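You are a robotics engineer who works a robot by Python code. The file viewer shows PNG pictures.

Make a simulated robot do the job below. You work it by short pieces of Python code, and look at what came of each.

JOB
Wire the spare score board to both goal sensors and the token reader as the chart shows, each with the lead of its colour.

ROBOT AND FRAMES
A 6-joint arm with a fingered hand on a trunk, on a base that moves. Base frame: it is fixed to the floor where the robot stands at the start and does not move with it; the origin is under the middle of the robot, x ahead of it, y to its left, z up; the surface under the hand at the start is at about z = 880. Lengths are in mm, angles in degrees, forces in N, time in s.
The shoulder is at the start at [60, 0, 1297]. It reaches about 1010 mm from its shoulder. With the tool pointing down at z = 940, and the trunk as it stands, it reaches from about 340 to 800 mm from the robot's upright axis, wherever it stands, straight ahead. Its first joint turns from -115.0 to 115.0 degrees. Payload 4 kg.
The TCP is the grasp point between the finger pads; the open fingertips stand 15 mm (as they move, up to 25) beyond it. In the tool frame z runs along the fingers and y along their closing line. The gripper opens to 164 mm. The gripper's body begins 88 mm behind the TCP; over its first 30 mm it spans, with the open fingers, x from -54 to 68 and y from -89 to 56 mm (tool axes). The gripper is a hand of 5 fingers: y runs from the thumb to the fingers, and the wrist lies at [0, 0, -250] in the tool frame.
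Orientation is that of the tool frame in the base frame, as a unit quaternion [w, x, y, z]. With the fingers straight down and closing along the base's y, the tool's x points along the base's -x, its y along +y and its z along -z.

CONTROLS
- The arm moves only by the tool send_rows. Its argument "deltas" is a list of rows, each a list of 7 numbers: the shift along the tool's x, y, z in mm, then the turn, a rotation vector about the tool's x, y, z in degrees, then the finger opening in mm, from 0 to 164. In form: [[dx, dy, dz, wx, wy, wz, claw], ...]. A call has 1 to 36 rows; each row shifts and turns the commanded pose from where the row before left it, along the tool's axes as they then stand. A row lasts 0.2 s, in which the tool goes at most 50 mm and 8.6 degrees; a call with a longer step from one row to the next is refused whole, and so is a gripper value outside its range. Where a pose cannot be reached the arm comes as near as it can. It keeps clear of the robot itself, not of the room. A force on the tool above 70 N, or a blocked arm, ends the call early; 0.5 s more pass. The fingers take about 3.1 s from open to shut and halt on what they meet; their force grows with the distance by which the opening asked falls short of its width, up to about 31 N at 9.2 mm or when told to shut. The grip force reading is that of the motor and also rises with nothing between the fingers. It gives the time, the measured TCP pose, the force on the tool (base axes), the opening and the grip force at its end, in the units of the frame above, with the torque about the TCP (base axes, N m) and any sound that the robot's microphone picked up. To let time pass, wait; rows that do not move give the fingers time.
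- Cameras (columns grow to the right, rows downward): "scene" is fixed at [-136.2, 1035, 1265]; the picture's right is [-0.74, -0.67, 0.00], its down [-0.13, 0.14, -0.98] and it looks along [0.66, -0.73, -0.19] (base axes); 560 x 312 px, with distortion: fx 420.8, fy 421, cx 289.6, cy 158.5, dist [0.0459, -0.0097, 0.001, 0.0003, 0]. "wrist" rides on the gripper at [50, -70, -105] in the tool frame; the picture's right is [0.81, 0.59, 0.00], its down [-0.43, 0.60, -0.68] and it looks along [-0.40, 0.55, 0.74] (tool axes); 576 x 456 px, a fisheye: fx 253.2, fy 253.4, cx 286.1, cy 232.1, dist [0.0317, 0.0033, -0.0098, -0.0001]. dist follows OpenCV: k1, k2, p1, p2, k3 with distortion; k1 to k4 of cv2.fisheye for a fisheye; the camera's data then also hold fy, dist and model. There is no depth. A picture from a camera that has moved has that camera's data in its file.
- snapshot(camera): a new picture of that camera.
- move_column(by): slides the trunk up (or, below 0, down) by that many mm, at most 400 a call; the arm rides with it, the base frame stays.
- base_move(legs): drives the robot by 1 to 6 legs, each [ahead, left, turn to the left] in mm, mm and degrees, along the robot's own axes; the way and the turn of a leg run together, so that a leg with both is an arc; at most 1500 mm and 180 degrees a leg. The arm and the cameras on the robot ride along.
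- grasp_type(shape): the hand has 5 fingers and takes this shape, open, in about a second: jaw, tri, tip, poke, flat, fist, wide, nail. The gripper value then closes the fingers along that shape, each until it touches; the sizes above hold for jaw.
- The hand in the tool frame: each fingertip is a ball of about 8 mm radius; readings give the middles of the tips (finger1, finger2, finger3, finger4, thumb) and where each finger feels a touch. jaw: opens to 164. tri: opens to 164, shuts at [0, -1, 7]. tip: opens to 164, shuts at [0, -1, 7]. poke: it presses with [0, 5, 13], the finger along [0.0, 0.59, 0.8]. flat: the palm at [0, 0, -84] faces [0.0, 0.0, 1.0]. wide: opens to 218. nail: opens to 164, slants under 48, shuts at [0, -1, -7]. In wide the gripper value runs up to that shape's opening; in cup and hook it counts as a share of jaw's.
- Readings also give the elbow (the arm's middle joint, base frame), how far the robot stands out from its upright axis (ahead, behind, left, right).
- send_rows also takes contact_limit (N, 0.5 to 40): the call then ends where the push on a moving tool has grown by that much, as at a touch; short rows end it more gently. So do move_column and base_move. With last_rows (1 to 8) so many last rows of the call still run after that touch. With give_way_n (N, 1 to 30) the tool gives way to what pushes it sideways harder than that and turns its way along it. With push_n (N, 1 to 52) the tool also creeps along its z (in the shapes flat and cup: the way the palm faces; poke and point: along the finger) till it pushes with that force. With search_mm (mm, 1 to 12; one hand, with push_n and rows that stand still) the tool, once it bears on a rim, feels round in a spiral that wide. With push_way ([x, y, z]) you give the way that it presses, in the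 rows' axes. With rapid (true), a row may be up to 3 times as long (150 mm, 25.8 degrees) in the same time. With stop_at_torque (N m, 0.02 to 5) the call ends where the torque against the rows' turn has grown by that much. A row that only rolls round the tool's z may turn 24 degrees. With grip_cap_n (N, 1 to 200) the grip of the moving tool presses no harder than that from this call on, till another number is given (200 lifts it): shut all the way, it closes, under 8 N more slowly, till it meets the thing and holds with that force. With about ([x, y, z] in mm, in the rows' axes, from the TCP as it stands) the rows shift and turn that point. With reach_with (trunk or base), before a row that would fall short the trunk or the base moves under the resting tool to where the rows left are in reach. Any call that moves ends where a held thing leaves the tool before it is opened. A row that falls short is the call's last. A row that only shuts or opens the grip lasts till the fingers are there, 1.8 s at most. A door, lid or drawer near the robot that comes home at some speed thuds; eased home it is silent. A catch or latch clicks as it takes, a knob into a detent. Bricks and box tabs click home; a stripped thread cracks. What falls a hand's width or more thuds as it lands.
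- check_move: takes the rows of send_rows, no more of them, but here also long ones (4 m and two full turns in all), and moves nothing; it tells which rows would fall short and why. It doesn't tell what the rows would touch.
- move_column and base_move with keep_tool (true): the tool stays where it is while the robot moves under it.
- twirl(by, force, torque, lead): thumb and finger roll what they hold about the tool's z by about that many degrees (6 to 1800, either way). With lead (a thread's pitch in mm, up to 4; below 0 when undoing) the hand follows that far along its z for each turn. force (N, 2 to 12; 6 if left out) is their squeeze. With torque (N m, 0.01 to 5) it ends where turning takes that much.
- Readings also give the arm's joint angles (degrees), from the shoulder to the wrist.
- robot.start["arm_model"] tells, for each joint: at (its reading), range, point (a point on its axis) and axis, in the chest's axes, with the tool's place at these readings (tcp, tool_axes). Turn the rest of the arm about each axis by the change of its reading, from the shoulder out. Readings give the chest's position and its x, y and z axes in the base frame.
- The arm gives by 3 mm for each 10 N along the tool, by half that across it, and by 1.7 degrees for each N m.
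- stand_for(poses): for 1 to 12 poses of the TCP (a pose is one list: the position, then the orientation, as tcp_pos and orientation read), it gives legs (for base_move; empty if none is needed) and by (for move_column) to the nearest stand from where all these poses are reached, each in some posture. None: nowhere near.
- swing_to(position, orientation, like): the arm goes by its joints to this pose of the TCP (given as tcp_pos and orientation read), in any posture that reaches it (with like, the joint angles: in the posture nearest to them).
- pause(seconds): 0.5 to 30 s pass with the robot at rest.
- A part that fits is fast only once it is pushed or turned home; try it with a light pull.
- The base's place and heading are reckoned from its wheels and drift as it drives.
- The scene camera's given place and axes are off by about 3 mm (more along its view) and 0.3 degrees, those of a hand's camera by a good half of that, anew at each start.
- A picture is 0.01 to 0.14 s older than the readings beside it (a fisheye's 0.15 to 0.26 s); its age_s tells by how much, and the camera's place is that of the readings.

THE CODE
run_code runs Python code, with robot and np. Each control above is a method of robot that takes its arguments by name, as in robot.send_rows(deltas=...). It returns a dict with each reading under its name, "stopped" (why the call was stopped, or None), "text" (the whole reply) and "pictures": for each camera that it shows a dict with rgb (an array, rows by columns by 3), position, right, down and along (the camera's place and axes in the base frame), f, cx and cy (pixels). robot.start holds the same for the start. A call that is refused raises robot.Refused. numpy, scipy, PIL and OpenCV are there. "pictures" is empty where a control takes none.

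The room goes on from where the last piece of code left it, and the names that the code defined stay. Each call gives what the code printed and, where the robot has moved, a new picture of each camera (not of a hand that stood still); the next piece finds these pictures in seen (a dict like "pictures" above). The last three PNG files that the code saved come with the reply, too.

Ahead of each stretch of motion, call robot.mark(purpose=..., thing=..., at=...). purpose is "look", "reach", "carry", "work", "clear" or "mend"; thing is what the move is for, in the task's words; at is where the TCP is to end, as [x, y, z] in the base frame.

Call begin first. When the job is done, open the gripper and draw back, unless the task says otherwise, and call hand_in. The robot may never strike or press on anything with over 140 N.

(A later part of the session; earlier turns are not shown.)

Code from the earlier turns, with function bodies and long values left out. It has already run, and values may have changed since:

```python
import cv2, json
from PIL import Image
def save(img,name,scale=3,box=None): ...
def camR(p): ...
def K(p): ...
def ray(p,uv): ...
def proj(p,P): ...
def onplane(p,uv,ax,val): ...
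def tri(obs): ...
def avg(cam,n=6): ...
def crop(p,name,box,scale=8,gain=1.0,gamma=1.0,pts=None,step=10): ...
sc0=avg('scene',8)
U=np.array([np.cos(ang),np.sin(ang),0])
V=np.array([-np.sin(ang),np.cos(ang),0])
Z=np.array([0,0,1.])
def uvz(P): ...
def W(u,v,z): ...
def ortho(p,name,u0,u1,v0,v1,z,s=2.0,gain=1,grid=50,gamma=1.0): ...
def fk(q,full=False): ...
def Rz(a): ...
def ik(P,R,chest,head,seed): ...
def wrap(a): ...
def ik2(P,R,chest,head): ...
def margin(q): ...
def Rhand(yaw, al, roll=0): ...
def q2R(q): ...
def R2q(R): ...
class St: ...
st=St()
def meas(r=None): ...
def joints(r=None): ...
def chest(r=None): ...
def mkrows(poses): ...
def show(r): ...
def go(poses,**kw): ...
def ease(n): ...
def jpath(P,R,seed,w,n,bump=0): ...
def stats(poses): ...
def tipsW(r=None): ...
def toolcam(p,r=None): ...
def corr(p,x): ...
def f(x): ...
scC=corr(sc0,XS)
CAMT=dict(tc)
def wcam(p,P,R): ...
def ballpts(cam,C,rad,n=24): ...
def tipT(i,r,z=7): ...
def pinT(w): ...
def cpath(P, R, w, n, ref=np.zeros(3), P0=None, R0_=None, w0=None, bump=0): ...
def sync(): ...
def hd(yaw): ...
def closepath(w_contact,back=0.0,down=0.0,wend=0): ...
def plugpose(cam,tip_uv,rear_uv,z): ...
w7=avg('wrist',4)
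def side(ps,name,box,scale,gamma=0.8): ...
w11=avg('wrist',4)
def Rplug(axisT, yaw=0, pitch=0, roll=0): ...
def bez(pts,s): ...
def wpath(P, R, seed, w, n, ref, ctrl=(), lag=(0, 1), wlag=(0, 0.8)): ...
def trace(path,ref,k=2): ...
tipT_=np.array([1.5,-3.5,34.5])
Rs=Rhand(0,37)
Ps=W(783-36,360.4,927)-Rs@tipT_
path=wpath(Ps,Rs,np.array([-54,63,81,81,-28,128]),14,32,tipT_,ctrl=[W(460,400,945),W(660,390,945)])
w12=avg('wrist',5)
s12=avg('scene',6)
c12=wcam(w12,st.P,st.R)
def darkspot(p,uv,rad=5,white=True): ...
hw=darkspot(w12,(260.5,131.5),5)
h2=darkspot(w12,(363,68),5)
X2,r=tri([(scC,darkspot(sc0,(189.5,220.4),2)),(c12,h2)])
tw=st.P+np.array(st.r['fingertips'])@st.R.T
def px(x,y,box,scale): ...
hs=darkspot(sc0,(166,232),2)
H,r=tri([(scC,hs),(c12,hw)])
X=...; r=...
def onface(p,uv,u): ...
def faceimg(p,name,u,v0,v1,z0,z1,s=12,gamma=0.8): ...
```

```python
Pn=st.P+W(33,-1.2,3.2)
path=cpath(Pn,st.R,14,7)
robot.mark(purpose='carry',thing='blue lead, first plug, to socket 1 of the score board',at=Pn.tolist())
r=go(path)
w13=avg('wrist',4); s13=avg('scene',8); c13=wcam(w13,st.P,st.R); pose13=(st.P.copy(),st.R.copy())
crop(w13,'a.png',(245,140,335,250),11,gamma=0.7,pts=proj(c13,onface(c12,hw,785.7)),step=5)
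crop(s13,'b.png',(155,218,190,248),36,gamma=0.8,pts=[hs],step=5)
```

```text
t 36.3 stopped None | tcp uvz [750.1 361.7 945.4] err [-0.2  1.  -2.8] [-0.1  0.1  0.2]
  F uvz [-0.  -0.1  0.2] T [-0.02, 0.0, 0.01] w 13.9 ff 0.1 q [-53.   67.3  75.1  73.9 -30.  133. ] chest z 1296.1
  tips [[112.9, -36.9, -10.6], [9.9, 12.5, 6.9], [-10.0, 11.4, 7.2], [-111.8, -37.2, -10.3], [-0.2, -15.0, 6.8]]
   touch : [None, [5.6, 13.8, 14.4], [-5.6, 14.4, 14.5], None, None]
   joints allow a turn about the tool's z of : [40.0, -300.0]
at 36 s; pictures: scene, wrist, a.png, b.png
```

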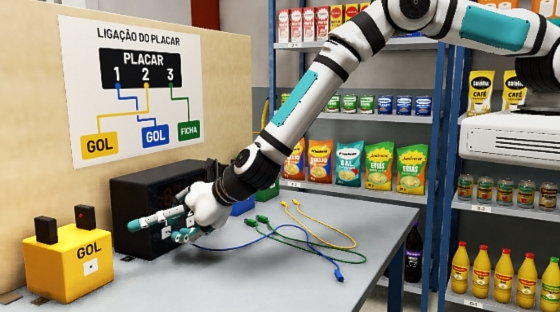

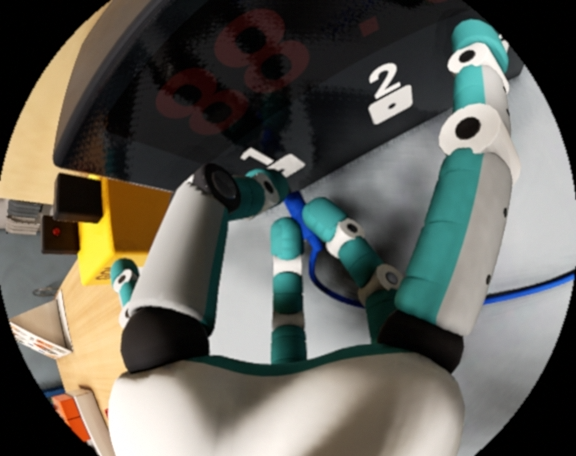

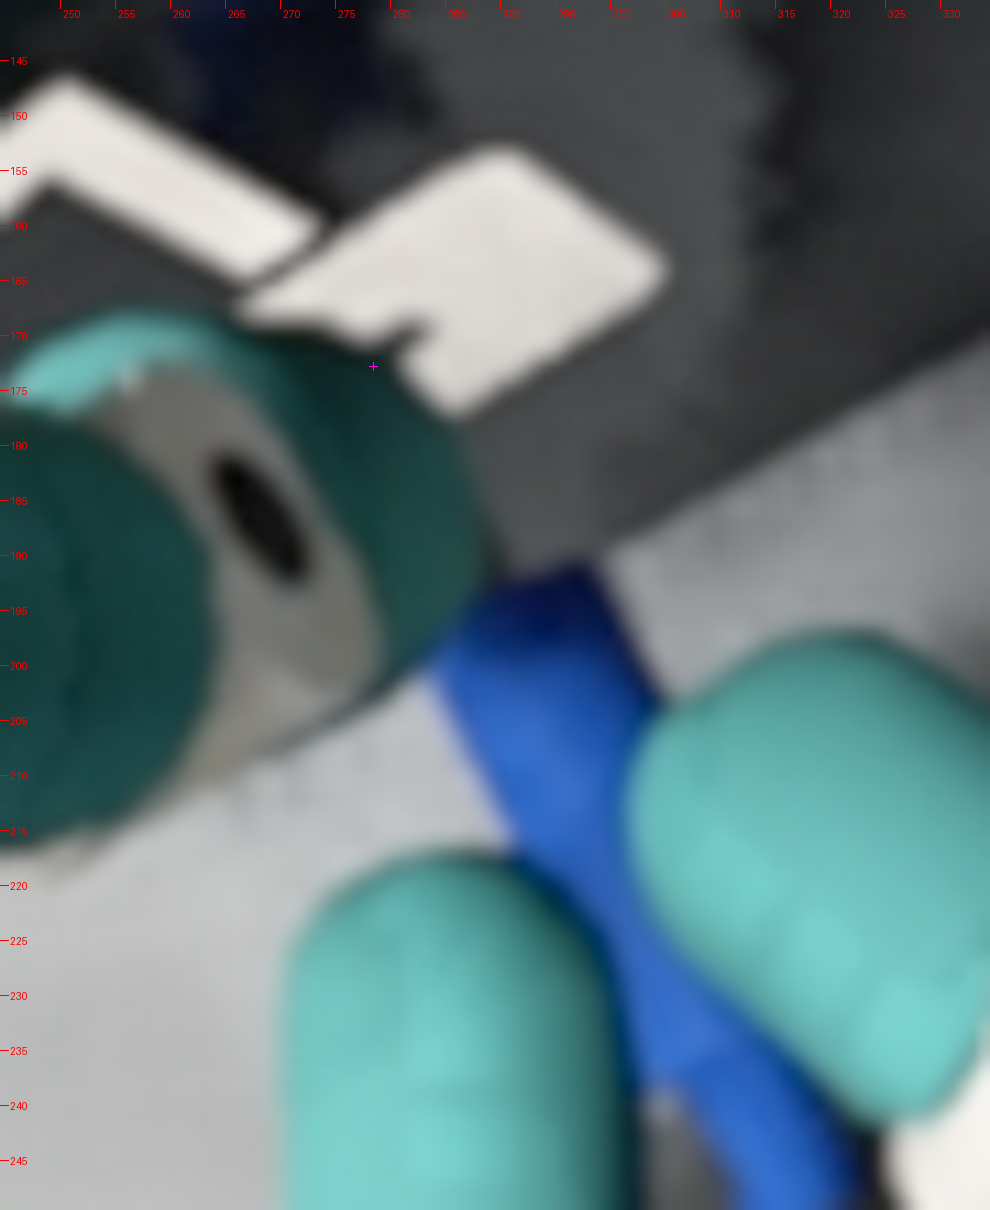

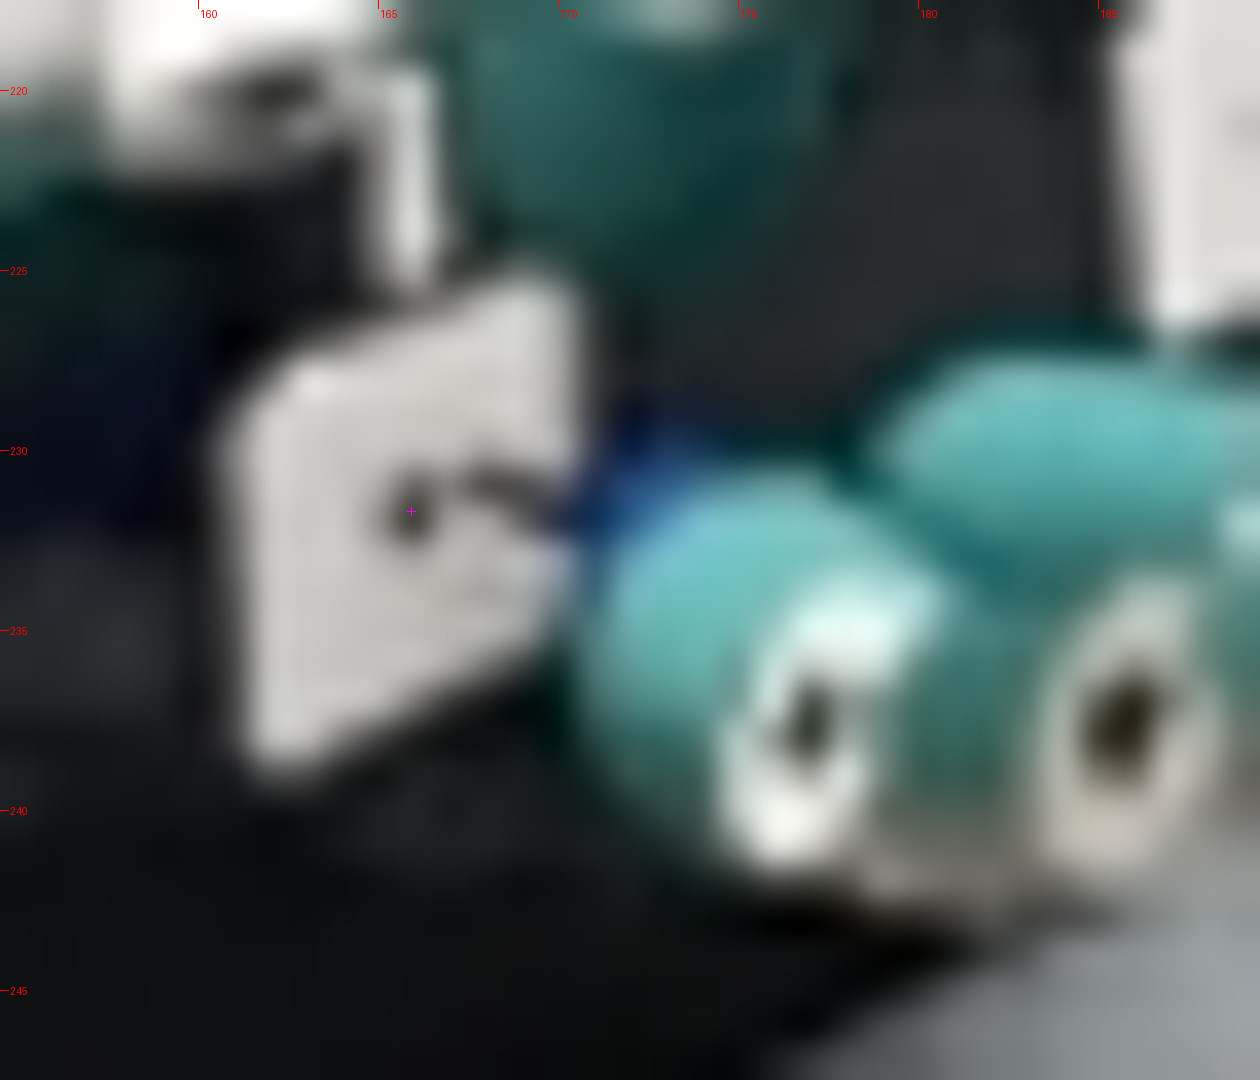

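```python
def jac(cam,X):
    return np.stack([proj(cam,X+e)[0]-proj(cam,X)[0] for e in(U,V,Z)],1)
def offset(cw,Xh,dw,ds,sw=0.7,ss=0.3):
    Jw,Js=jac(cw,Xh),jac(scC,Xh)
    A=np.vstack([Jw/sw,Js/ss]); b=np.r_[np.array(dw)/sw,np.array(ds)/ss]
    d=np.linalg.lstsq(A,b,rcond=None)[0]
    print('hole-tip uvz',d.round(2),'res',(np.vstack([Jw,Js])@d-np.r_[dw,ds]).round(2),'sd',np.sqrt(np.diag(np.linalg.inv(A.T@A))).round(2)); return d
print(jac(c13,H).round(2),jac(scC,H).round(2))
print(darkspot(w13,(391,105),5),proj(c13,onface(c12,h2,785.7)))
d=offset(c13,H,np.array([280.8,170.5])-np.array([282.8,179.3]),np.array([165.9,231.7])-np.array([167.0,230.7]))
g=s13['rgb'].mean(2); print(g[227:236,162:174].round(0))
a=faceimg(c12,None,785.7,340,385,912,955,16); b=faceimg(c13,None,785.7,340,385,912,955,16)
Image.fromarray(np.hstack([np.array(a),np.array(b)])).save('a.png')
```

```text
[[-0.53 -1.24 -0.75]
 [-1.25  0.79 -0.41]] [[-0.35 -0.32 -0.02]
 [-0.07  0.15 -0.43]]
[391.48617479 105.5461193 ] [[389.90833676 106.96583899]]
hole-tip uvz [ 6.54 -0.89 -2.4 ] res [ 1.43  0.89 -0.86 -0.57] sd [0.52 0.42 0.63]
[[ 12.  54.  91. 142. 178. 195. 201. 199. 149.  44.  15.  21.]
 [ 81. 202. 202. 198. 198. 195. 189. 192. 149.  47.  20.  23.]
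 [178. 198. 191. 191. 188. 184. 188. 192. 147.  45.  13.  22.]
 [194. 192. 185. 186. 172. 173. 142. 163. 152.  50.  25.  42.]
 [190. 190. 184. 154.  85. 105.  61.  60.  75.  39.  59.  74.]
 [182. 186. 186. 127.  51. 137. 142.  82.  40.  37.  73. 119.]
 [184. 191. 190. 166. 141. 169. 161. 167. 128.  68. 120. 155.]
 [180. 188. 184. 180. 172. 159. 148. 149. 109.  75. 141. 147.]
 [182. 189. 183. 177. 173. 167. 164. 132.  68.  89. 130. 135.]]
at 36 s; pictures: a.png
```

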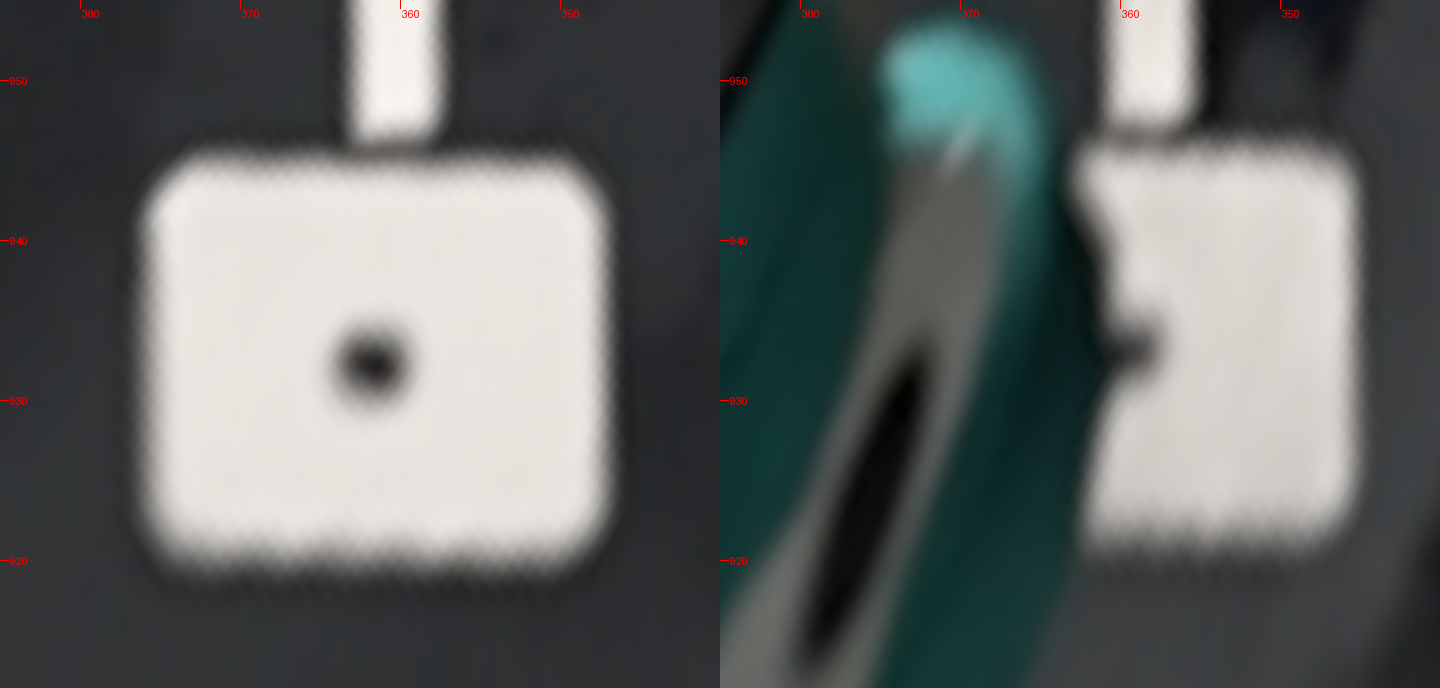

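```python
Pn=st.P+W(4.0,-0.6,-1.8)
path=cpath(Pn,st.R,14,3)
robot.mark(purpose='work',thing='blue lead, first plug, into socket 1',at=Pn.tolist())
r=go(path)
w14=avg('wrist',4); s14=avg('scene',10); c14=wcam(w14,st.P,st.R)
crop(w14,'a.png',(255,145,325,215),14,gamma=0.6,pts=proj(c14,W(785.7,359.7,933.5)),step=5)
side([s13,s14],'b.png',(158,222,180,242),36,0.8)
g=s14['rgb'].mean(2); print(g[227:236,162:174].round(0)); print(sc0['rgb'].mean(2)[227:236,162:174].round(0))
b=faceimg(c14,'c.png',785.7,340,385,912,955,16)
```

```text
t 37.4 stopped None | tcp uvz [756.  360.6 944.3] err [ 1.6  0.5 -2.1] [-0.1  0.1  0.2]
  F uvz [-1.  -0.2 -0.7] T [0.03, 0.0, 0.01] w 13.9 ff 0.2 q [-52.8  67.9  74.1  74.3 -29.8 132.3] chest z 1296.1
  tips [[112.9, -36.9, -10.6], [9.9, 12.5, 6.9], [-10.0, 11.4, 7.2], [-111.8, -37.2, -10.3], [-0.2, -15.0, 6.8]]
   touch : [None, [6.8, 13.4, 13.4], [-5.0, 13.9, 14.1], None, None]
   joints allow a turn about the tool's z of : [40.0, -300.0]
[[  9.  47.  75. 124. 154. 150. 155. 145. 102.  30.  13.  20.]
 [ 77. 188. 184. 181. 169. 150. 147. 148. 115.  38.  19.  20.]
 [174. 182. 172. 170. 156. 144. 132. 139. 114.  35.  13.  16.]
 [188. 178. 169. 156. 129. 136. 132. 135. 106.  45.  26.  20.]
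 [182. 177. 166. 133.  66.  54.  63.  96. 105.  78.  73.  76.]
 [176. 177. 170. 107.  31.  45.  54.  65.  69.  78. 127. 154.]
 [181. 184. 175. 133.  89.  97. 103.  79.  57. 122. 157. 156.]
 [178. 180. 171. 153. 116.  84.  85.  67.  75. 138. 147. 149.]
 [177. 179. 167. 156. 132. 101.  91.  80. 102. 134. 139. 144.]]
[[ 31.  62. 120. 177. 216. 231. 234. 237. 192.  66.  31.  36.]
 [110. 226. 238. 236. 232. 229. 228. 232. 196.  68.  31.  36.]
 [218. 239. 232. 229. 229. 228. 227. 232. 201.  71.  31.  36.]
 [236. 231. 229. 230. 217. 226. 228. 231. 206.  73.  31.  36.]
 [232. 229. 230. 207. 123. 200. 230. 232. 211.  74.  30.  36.]
 [230. 230. 229. 172.  78. 199. 230. 231. 214.  75.  30.  36.]
 [227. 230. 230. 213. 197. 230. 228. 229. 215.  77.  30.  36.]
 [224. 230. 228. 227. 228. 229. 228. 233. 206.  74.  31.  36.]
 [222. 231. 227. 227. 229. 232. 232. 211. 132.  45.  32.  35.]]
at 37 s; pictures: scene, wrist, a.png, b.png, c.png
```

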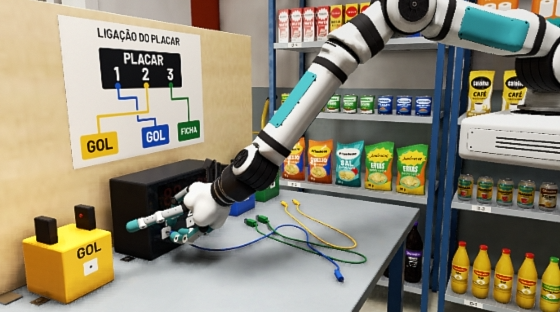

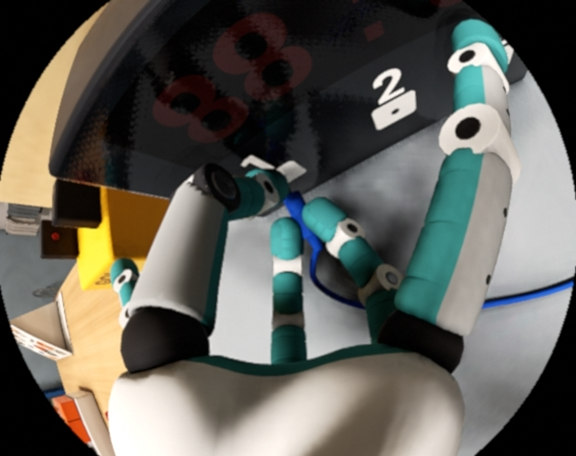

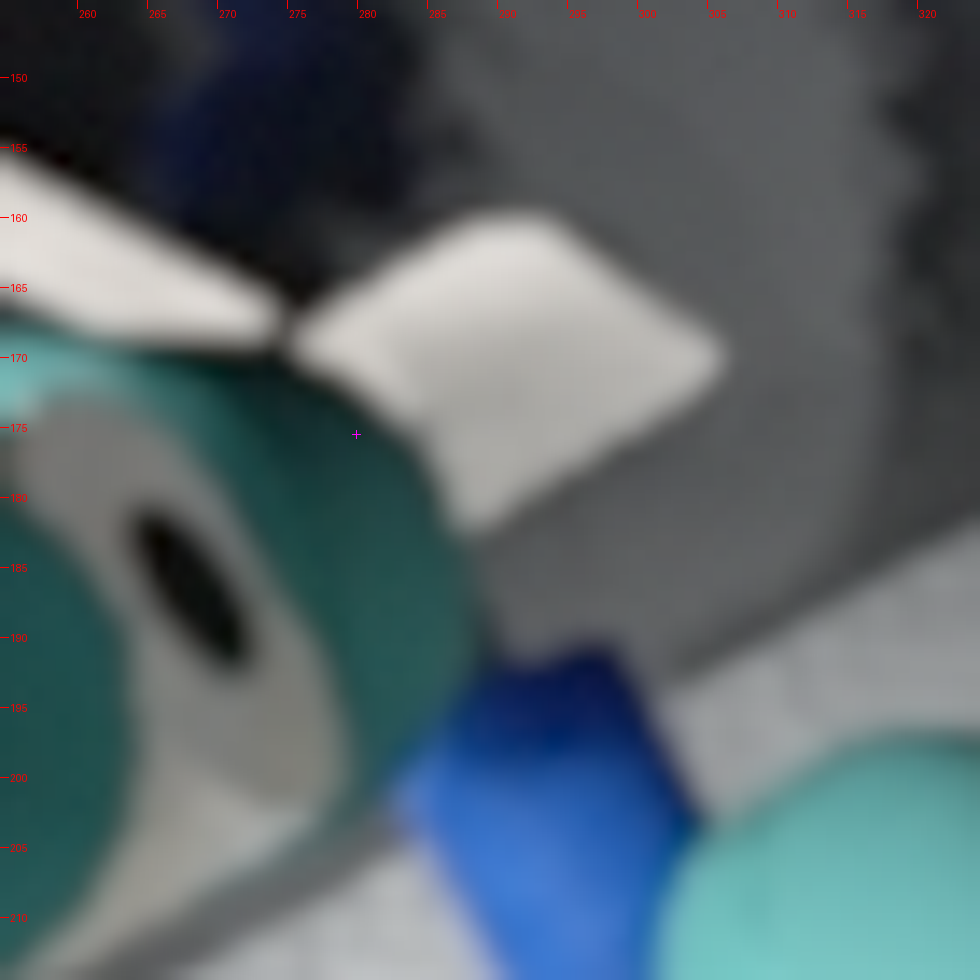

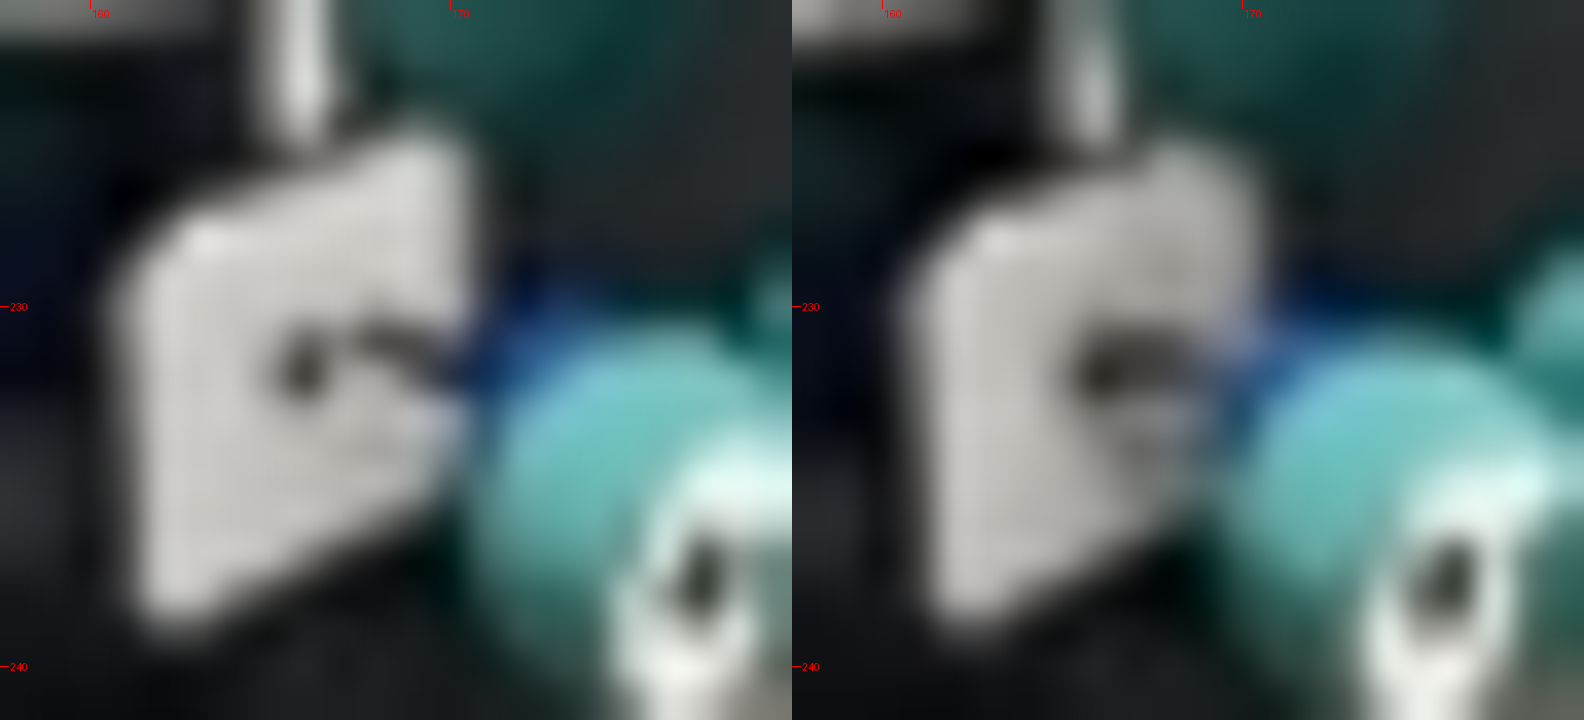

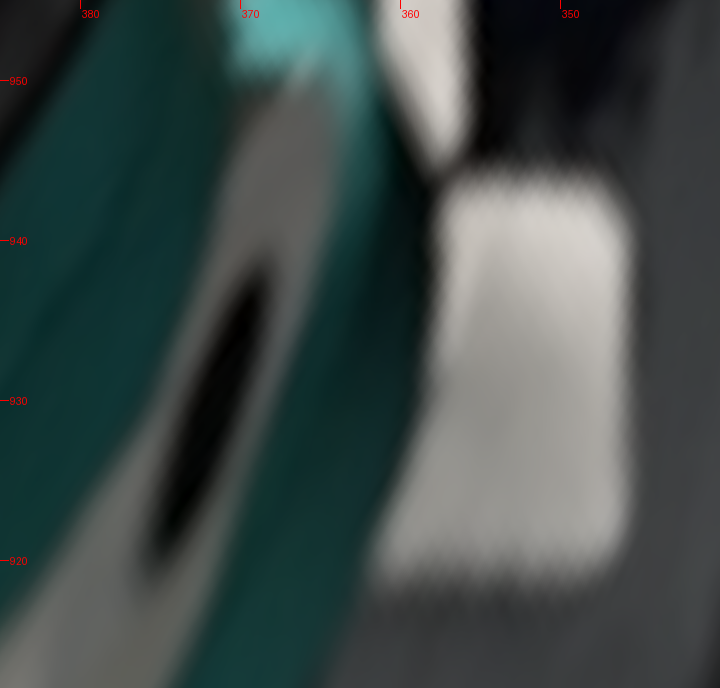

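```python
def go2(poses,**kw):
    # like go, but after a touch stop the commanded pose stays on the rows' line
    P0,R0_=st.P.copy(),st.R.copy(); e0=meas()[0]-P0
    r=go(poses,**kw)
    if r['stopped'] and "row's line" in r['stopped']:
        k=int(r['stopped'].split('row ')[1].split(':')[0])
        a=P0 if k==1 else poses[k-2][0]; b=poses[k-1][0]; d=b-a
        t=((meas()[0]-e0)-a)@d/max(d@d,1e-9)
        st.P=a+d*min(t,1); st.R=poses[k-1][1].copy(); st.w=poses[k-1][2]
    return r
P=st.P.copy(); Rc=st.R.copy()
path=[(P+W(k,0,0.08*k),Rc,14) for k in np.arange(1,8.1,1.0)]
robot.mark(purpose='work',thing='blue lead, first plug, into socket 1',at=path[-1][0].tolist())
r=go2(path,contact_limit=2.0)
w15=avg('wrist',4); s15=avg('scene',8); c15=wcam(w15,st.P,st.R)
side([w14,w15],'a.png',(260,150,335,260),10,0.6)
side([s14,s15],'b.png',(150,215,190,248),20,0.8)
```

```text
t 38.8 stopped stopped in row 5: the force on the tool changed by as much as was asked; the commanded pose now lies on the row's line, as far along as the tool got | tcp uvz [756.8 360.7 945.6] err [-5.5  0.6 -1.4] [-0.2  0.1  0.1]
  F uvz [ 0.2  0.5 -0.3] T [0.01, 0.05, 0.05] w 14.0 ff 0.1 q [-52.7  68.1  73.7  74.5 -29.6 131.9] chest z 1296.1
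  tips [[112.9, -36.9, -10.6], [9.9, 12.5, 6.9], [-10.1, 12.8, 6.7], [-111.8, -37.2, -10.3], [-0.2, -15.0, 6.8]]
   touch : [None, [5.5, 13.2, 13.4], [-5.8, 13.5, 14.4], None, None]
   joints allow a turn about the tool's z of : [40.0, -300.0]
   stopped in row 5 : the force on the tool changed by as much as was asked; the commanded pose now lies on the row's line, as far along as the tool got
at 39 s; pictures: scene, wrist, a.png, b.png
```

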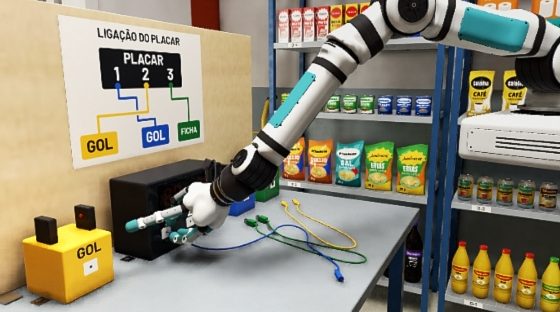

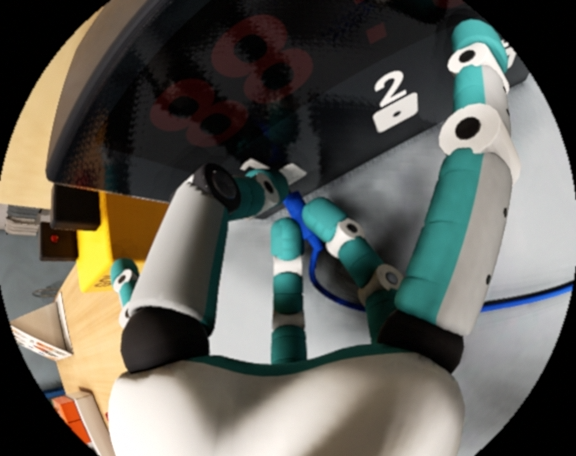

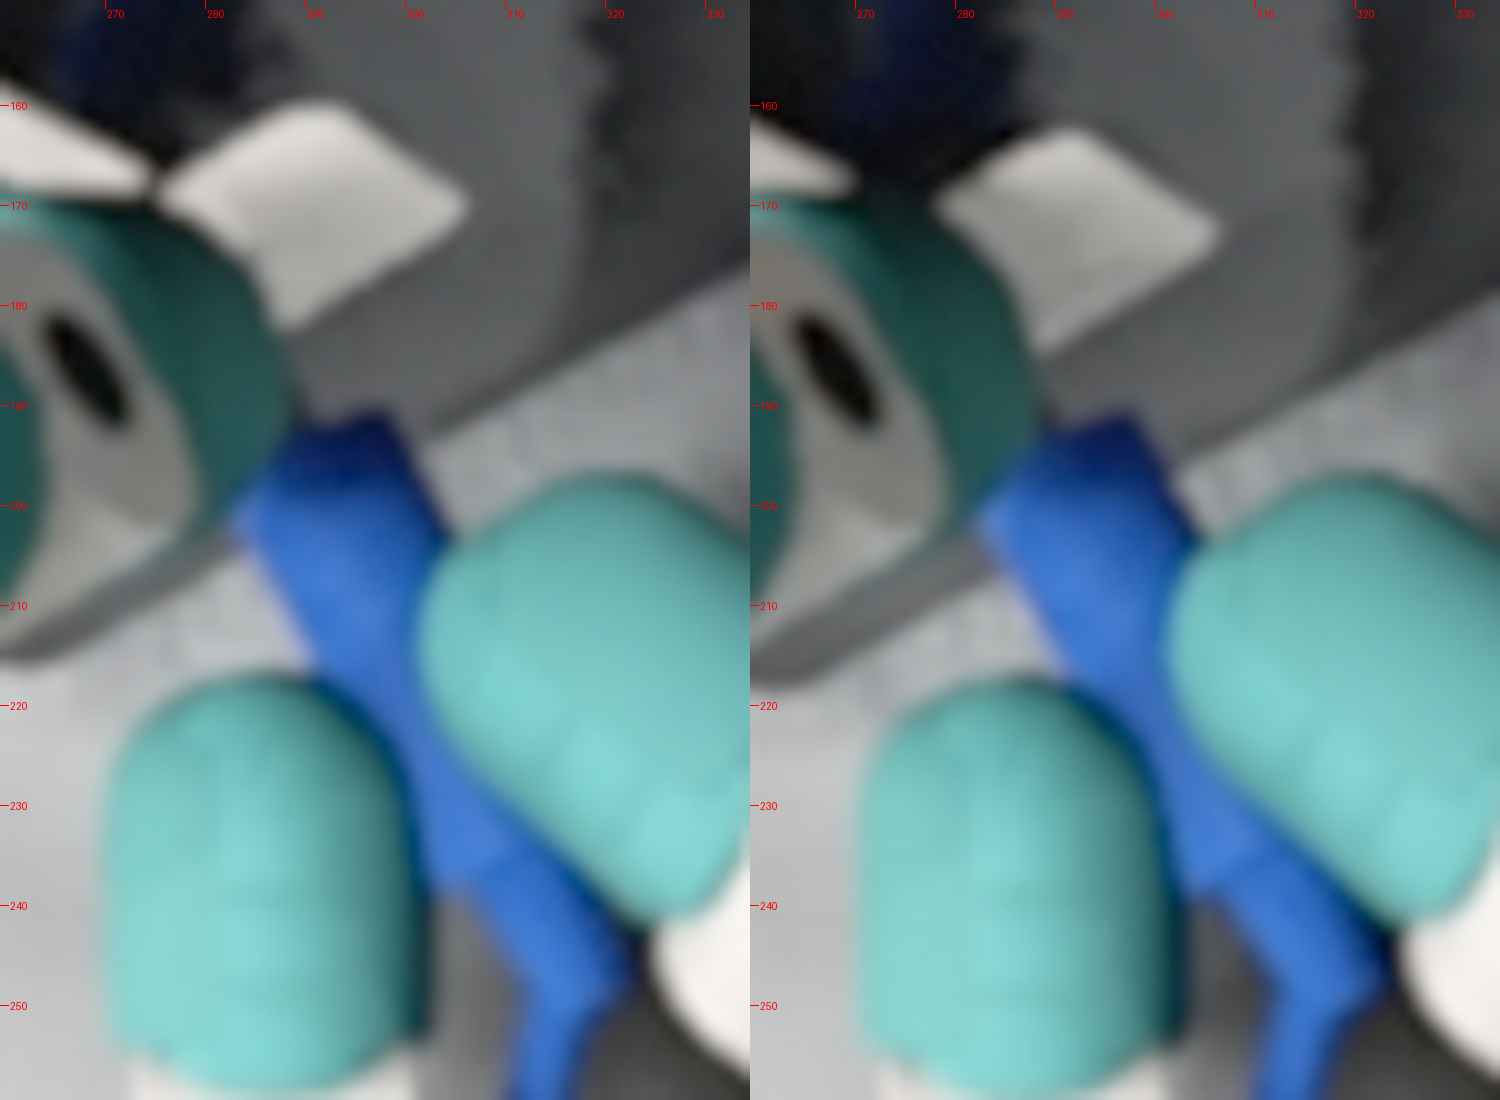

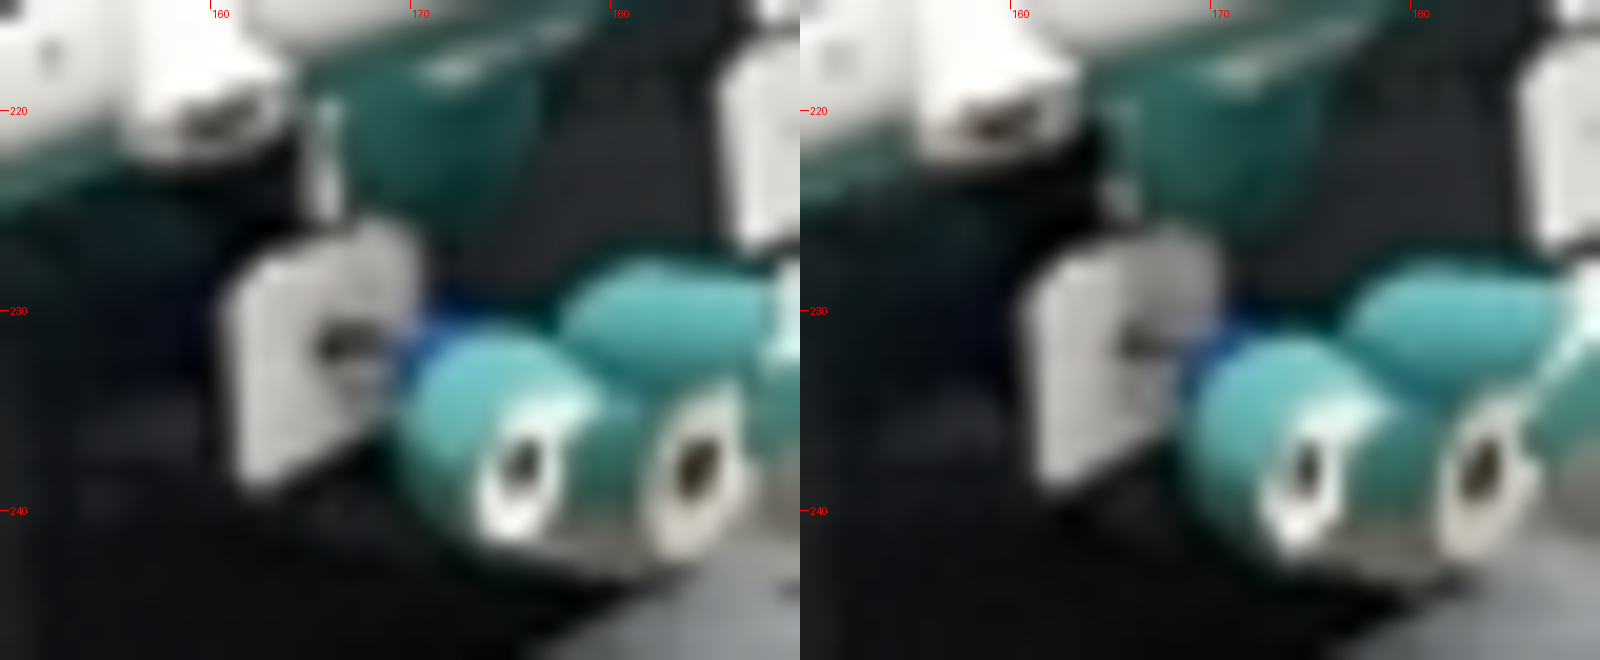

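```python
print(uvz(st.P))
P=st.P.copy(); Rc=st.R.copy()
path=[(P+W(0,0.4,-0.6),Rc,14),(P+W(1.2,0.4,-0.6),Rc,14)]+[(P+W(2.5,0.4,-0.6),Rc,14)]*4
r=go2(path)
print('mean uvz',uvz(r['mean force']).round(2))
w16=avg('wrist',4); s16=avg('scene',8); c16=wcam(w16,st.P,st.R)
side([w15,w16],'a.png',(260,150,335,260),10,0.6)
side([s15,s16],'b.png',(150,215,190,248),20,0.8)
```

```text
[755.29006777 360.1        946.44334165]
t 40.1 stopped None | tcp uvz [758.1 361.2 943.1] err [ 0.3  0.7 -2.7] [-0.3  0.2  0.2]
  F uvz [-4.4  0.5 -0.6] T [-0.06, 0.09, 0.03] w 14.0 ff 0.0 q [-52.6  68.5  73.2  75.2 -29.4 131.2] chest z 1296.1
  tips [[112.9, -36.9, -10.6], [9.9, 12.5, 6.9], [-10.1, 12.8, 6.7], [-111.8, -37.2, -10.3], [-0.2, -15.0, 6.8]]
   mean force : [-4.82, -1.6, -0.87]
   touch : [None, [6.6, 14.1, 14.7], [-5.7, 13.9, 15.4], None, None]
   joints allow a turn about the tool's z of : [40.0, -300.0]
mean uvz [-5.07 -0.23 -0.87]
at 40 s; pictures: scene, wrist, a.png, b.png
```

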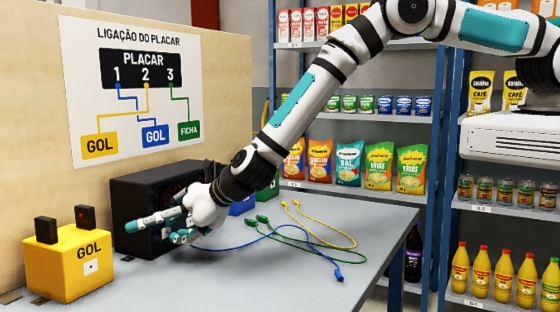

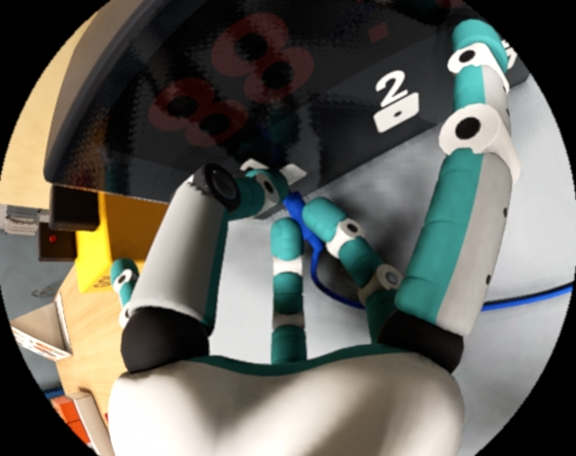

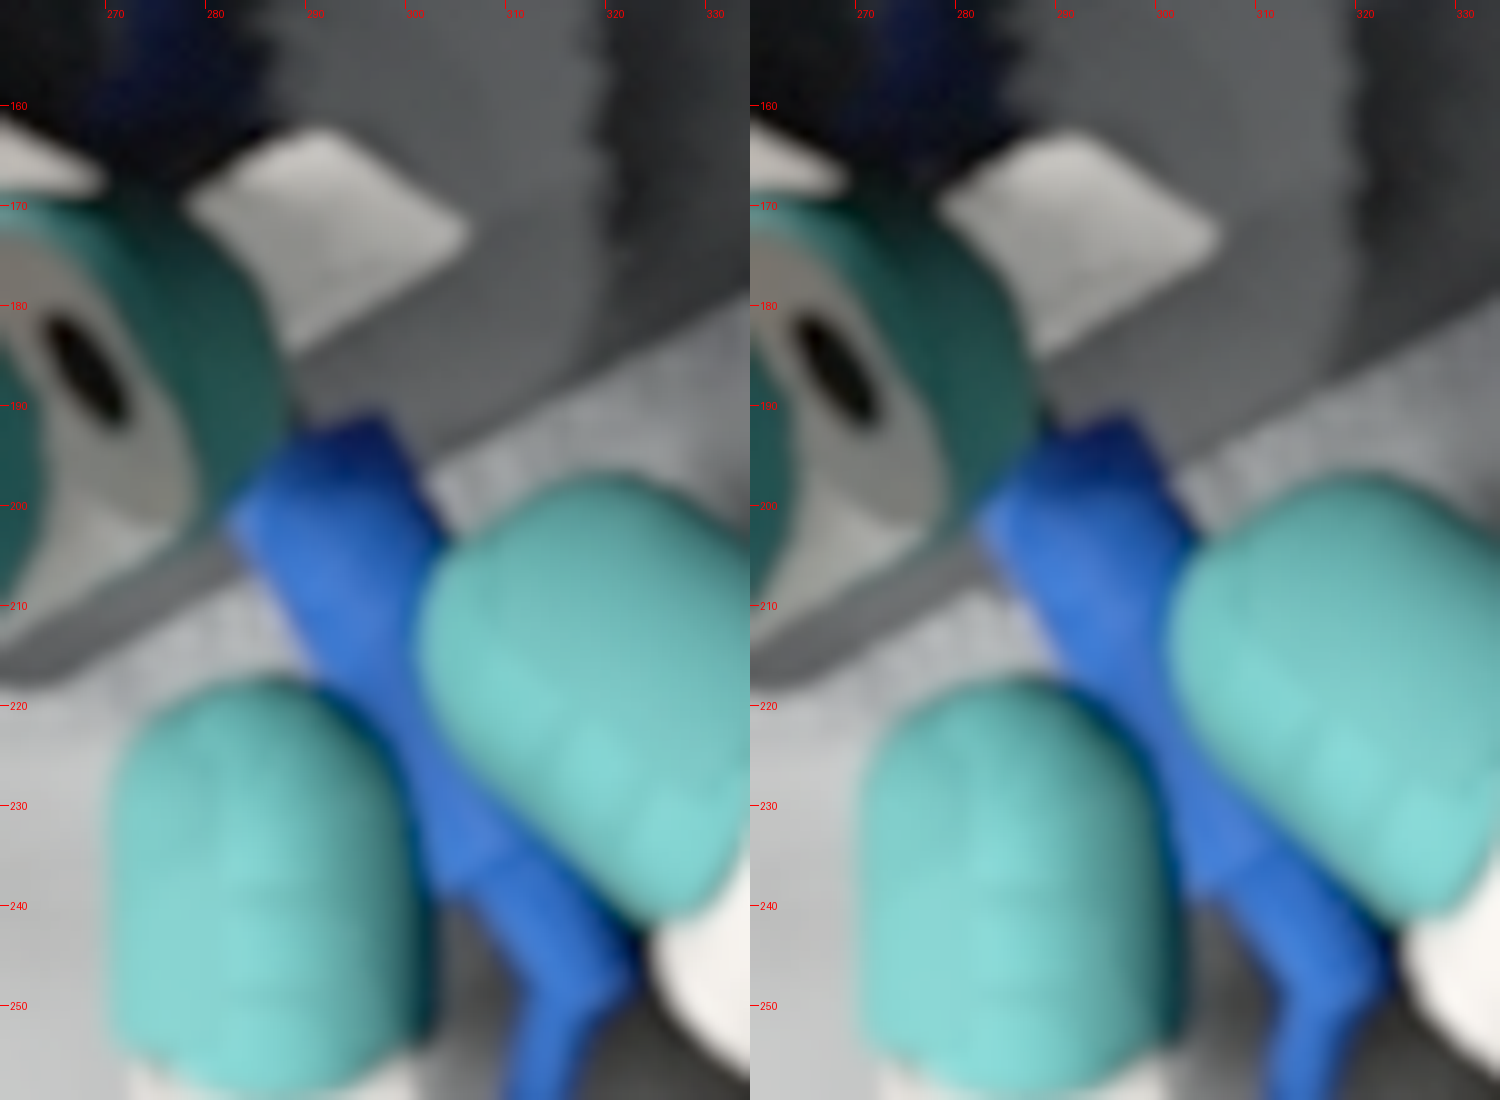

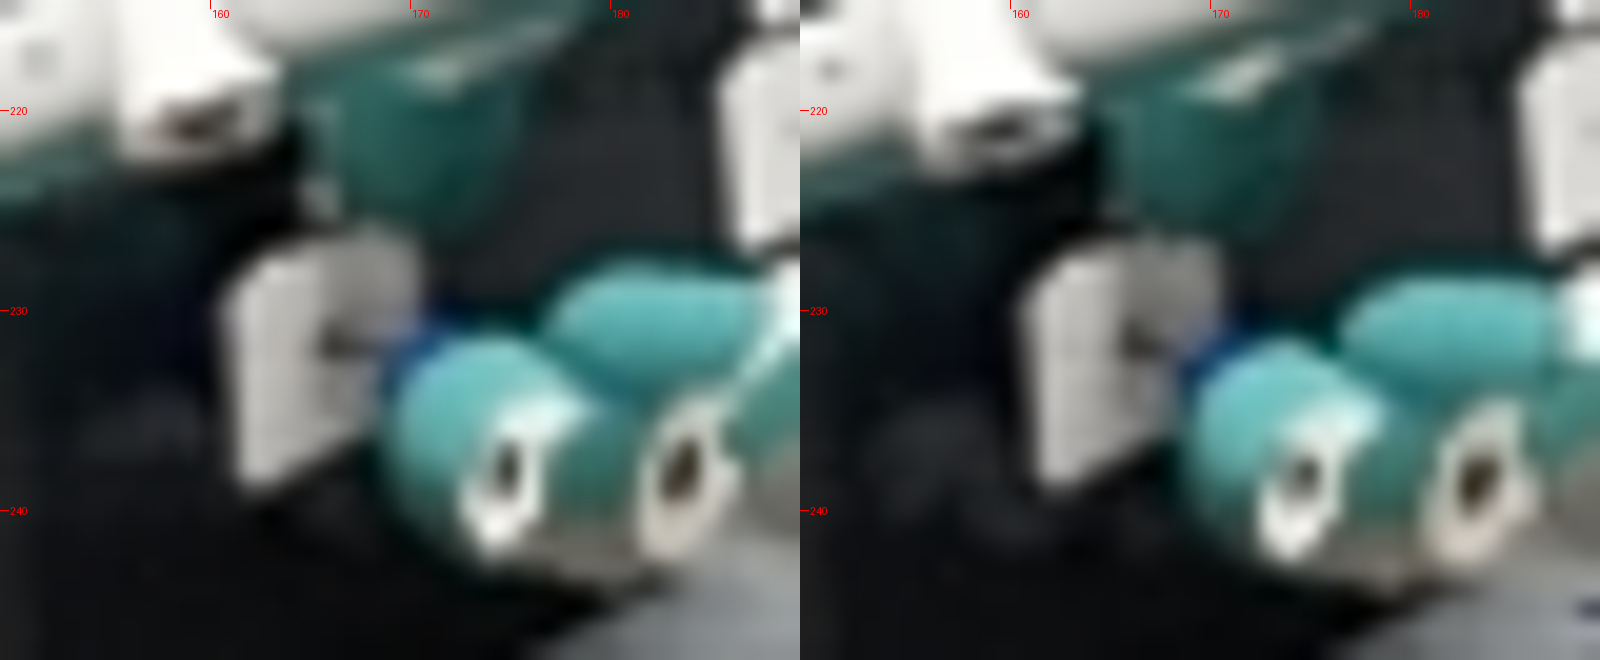

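```python
def cylpts(cam,tip,ax,Lp=12.4,Lb=28.0,rb=5.55,rp=1.75):
    ax=ax/np.linalg.norm(ax); out=[]
    def ring(c,r,n=28):
        a=np.cross(ax,[1,0.1,0.2]); a/=np.linalg.norm(a); b=np.cross(ax,a); t=np.linspace(0,2*np.pi,n,endpoint=False)
        return c+r*(np.cos(t)[:,None]*a+np.sin(t)[:,None]*b)
    def sides(s0,s1,r,n):
        o=[]
        for s in np.linspace(s0,s1,n):
            c=tip-ax*s; nn=np.cross(ax,c-cam['position']); nn/=np.linalg.norm(nn); o+=[c+r*nn,c-r*nn]
        return np.array(o)
    return proj(cam,np.vstack([tip,ring(tip-ax*Lp,rb),ring(tip-ax*(Lp+Lb),rb),sides(Lp,Lp+Lb,rb,10),sides(1.5,Lp,rp,6)]))
def axT(beta,yaw=0): 
    b=np.radians(beta); y=np.radians(yaw); return np.array([np.sin(y),-np.sin(b)*np.cos(y),np.cos(b)*np.cos(y)])
def sideo(items,name,box,scale,gamma=0.7,gain=1):
    ims=[]
    for p,pts in items:
        crop(p,'tmp.png',box,scale,gamma=gamma,gain=gain,pts=pts,step=5); ims.append(np.array(Image.open('tmp.png')))
    import os; os.remove('tmp.png'); Image.fromarray(np.hstack(ims)).save(name)
sideo([(w11,None),(w16,None)],'a.png',(275,170,325,250),16,0.5)
t7=onplane(CAMT,(285.4,181.8),0,0)[0]; t16=onplane(CAMT,(281.8,178.3),0,0)[0]; print(t7,t16)
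sideo([(w7,cylpts(CAMT,t7,axT(42,0))),(w16,cylpts(CAMT,t16,axT(46,-2)))],'b.png',(275,170,325,250),16,0.5)
```

```text
[ 0.         -2.30673882 33.99377523] [ 0.         -6.13374021 33.13529286]
at 40 s; pictures: a.png, b.png
```

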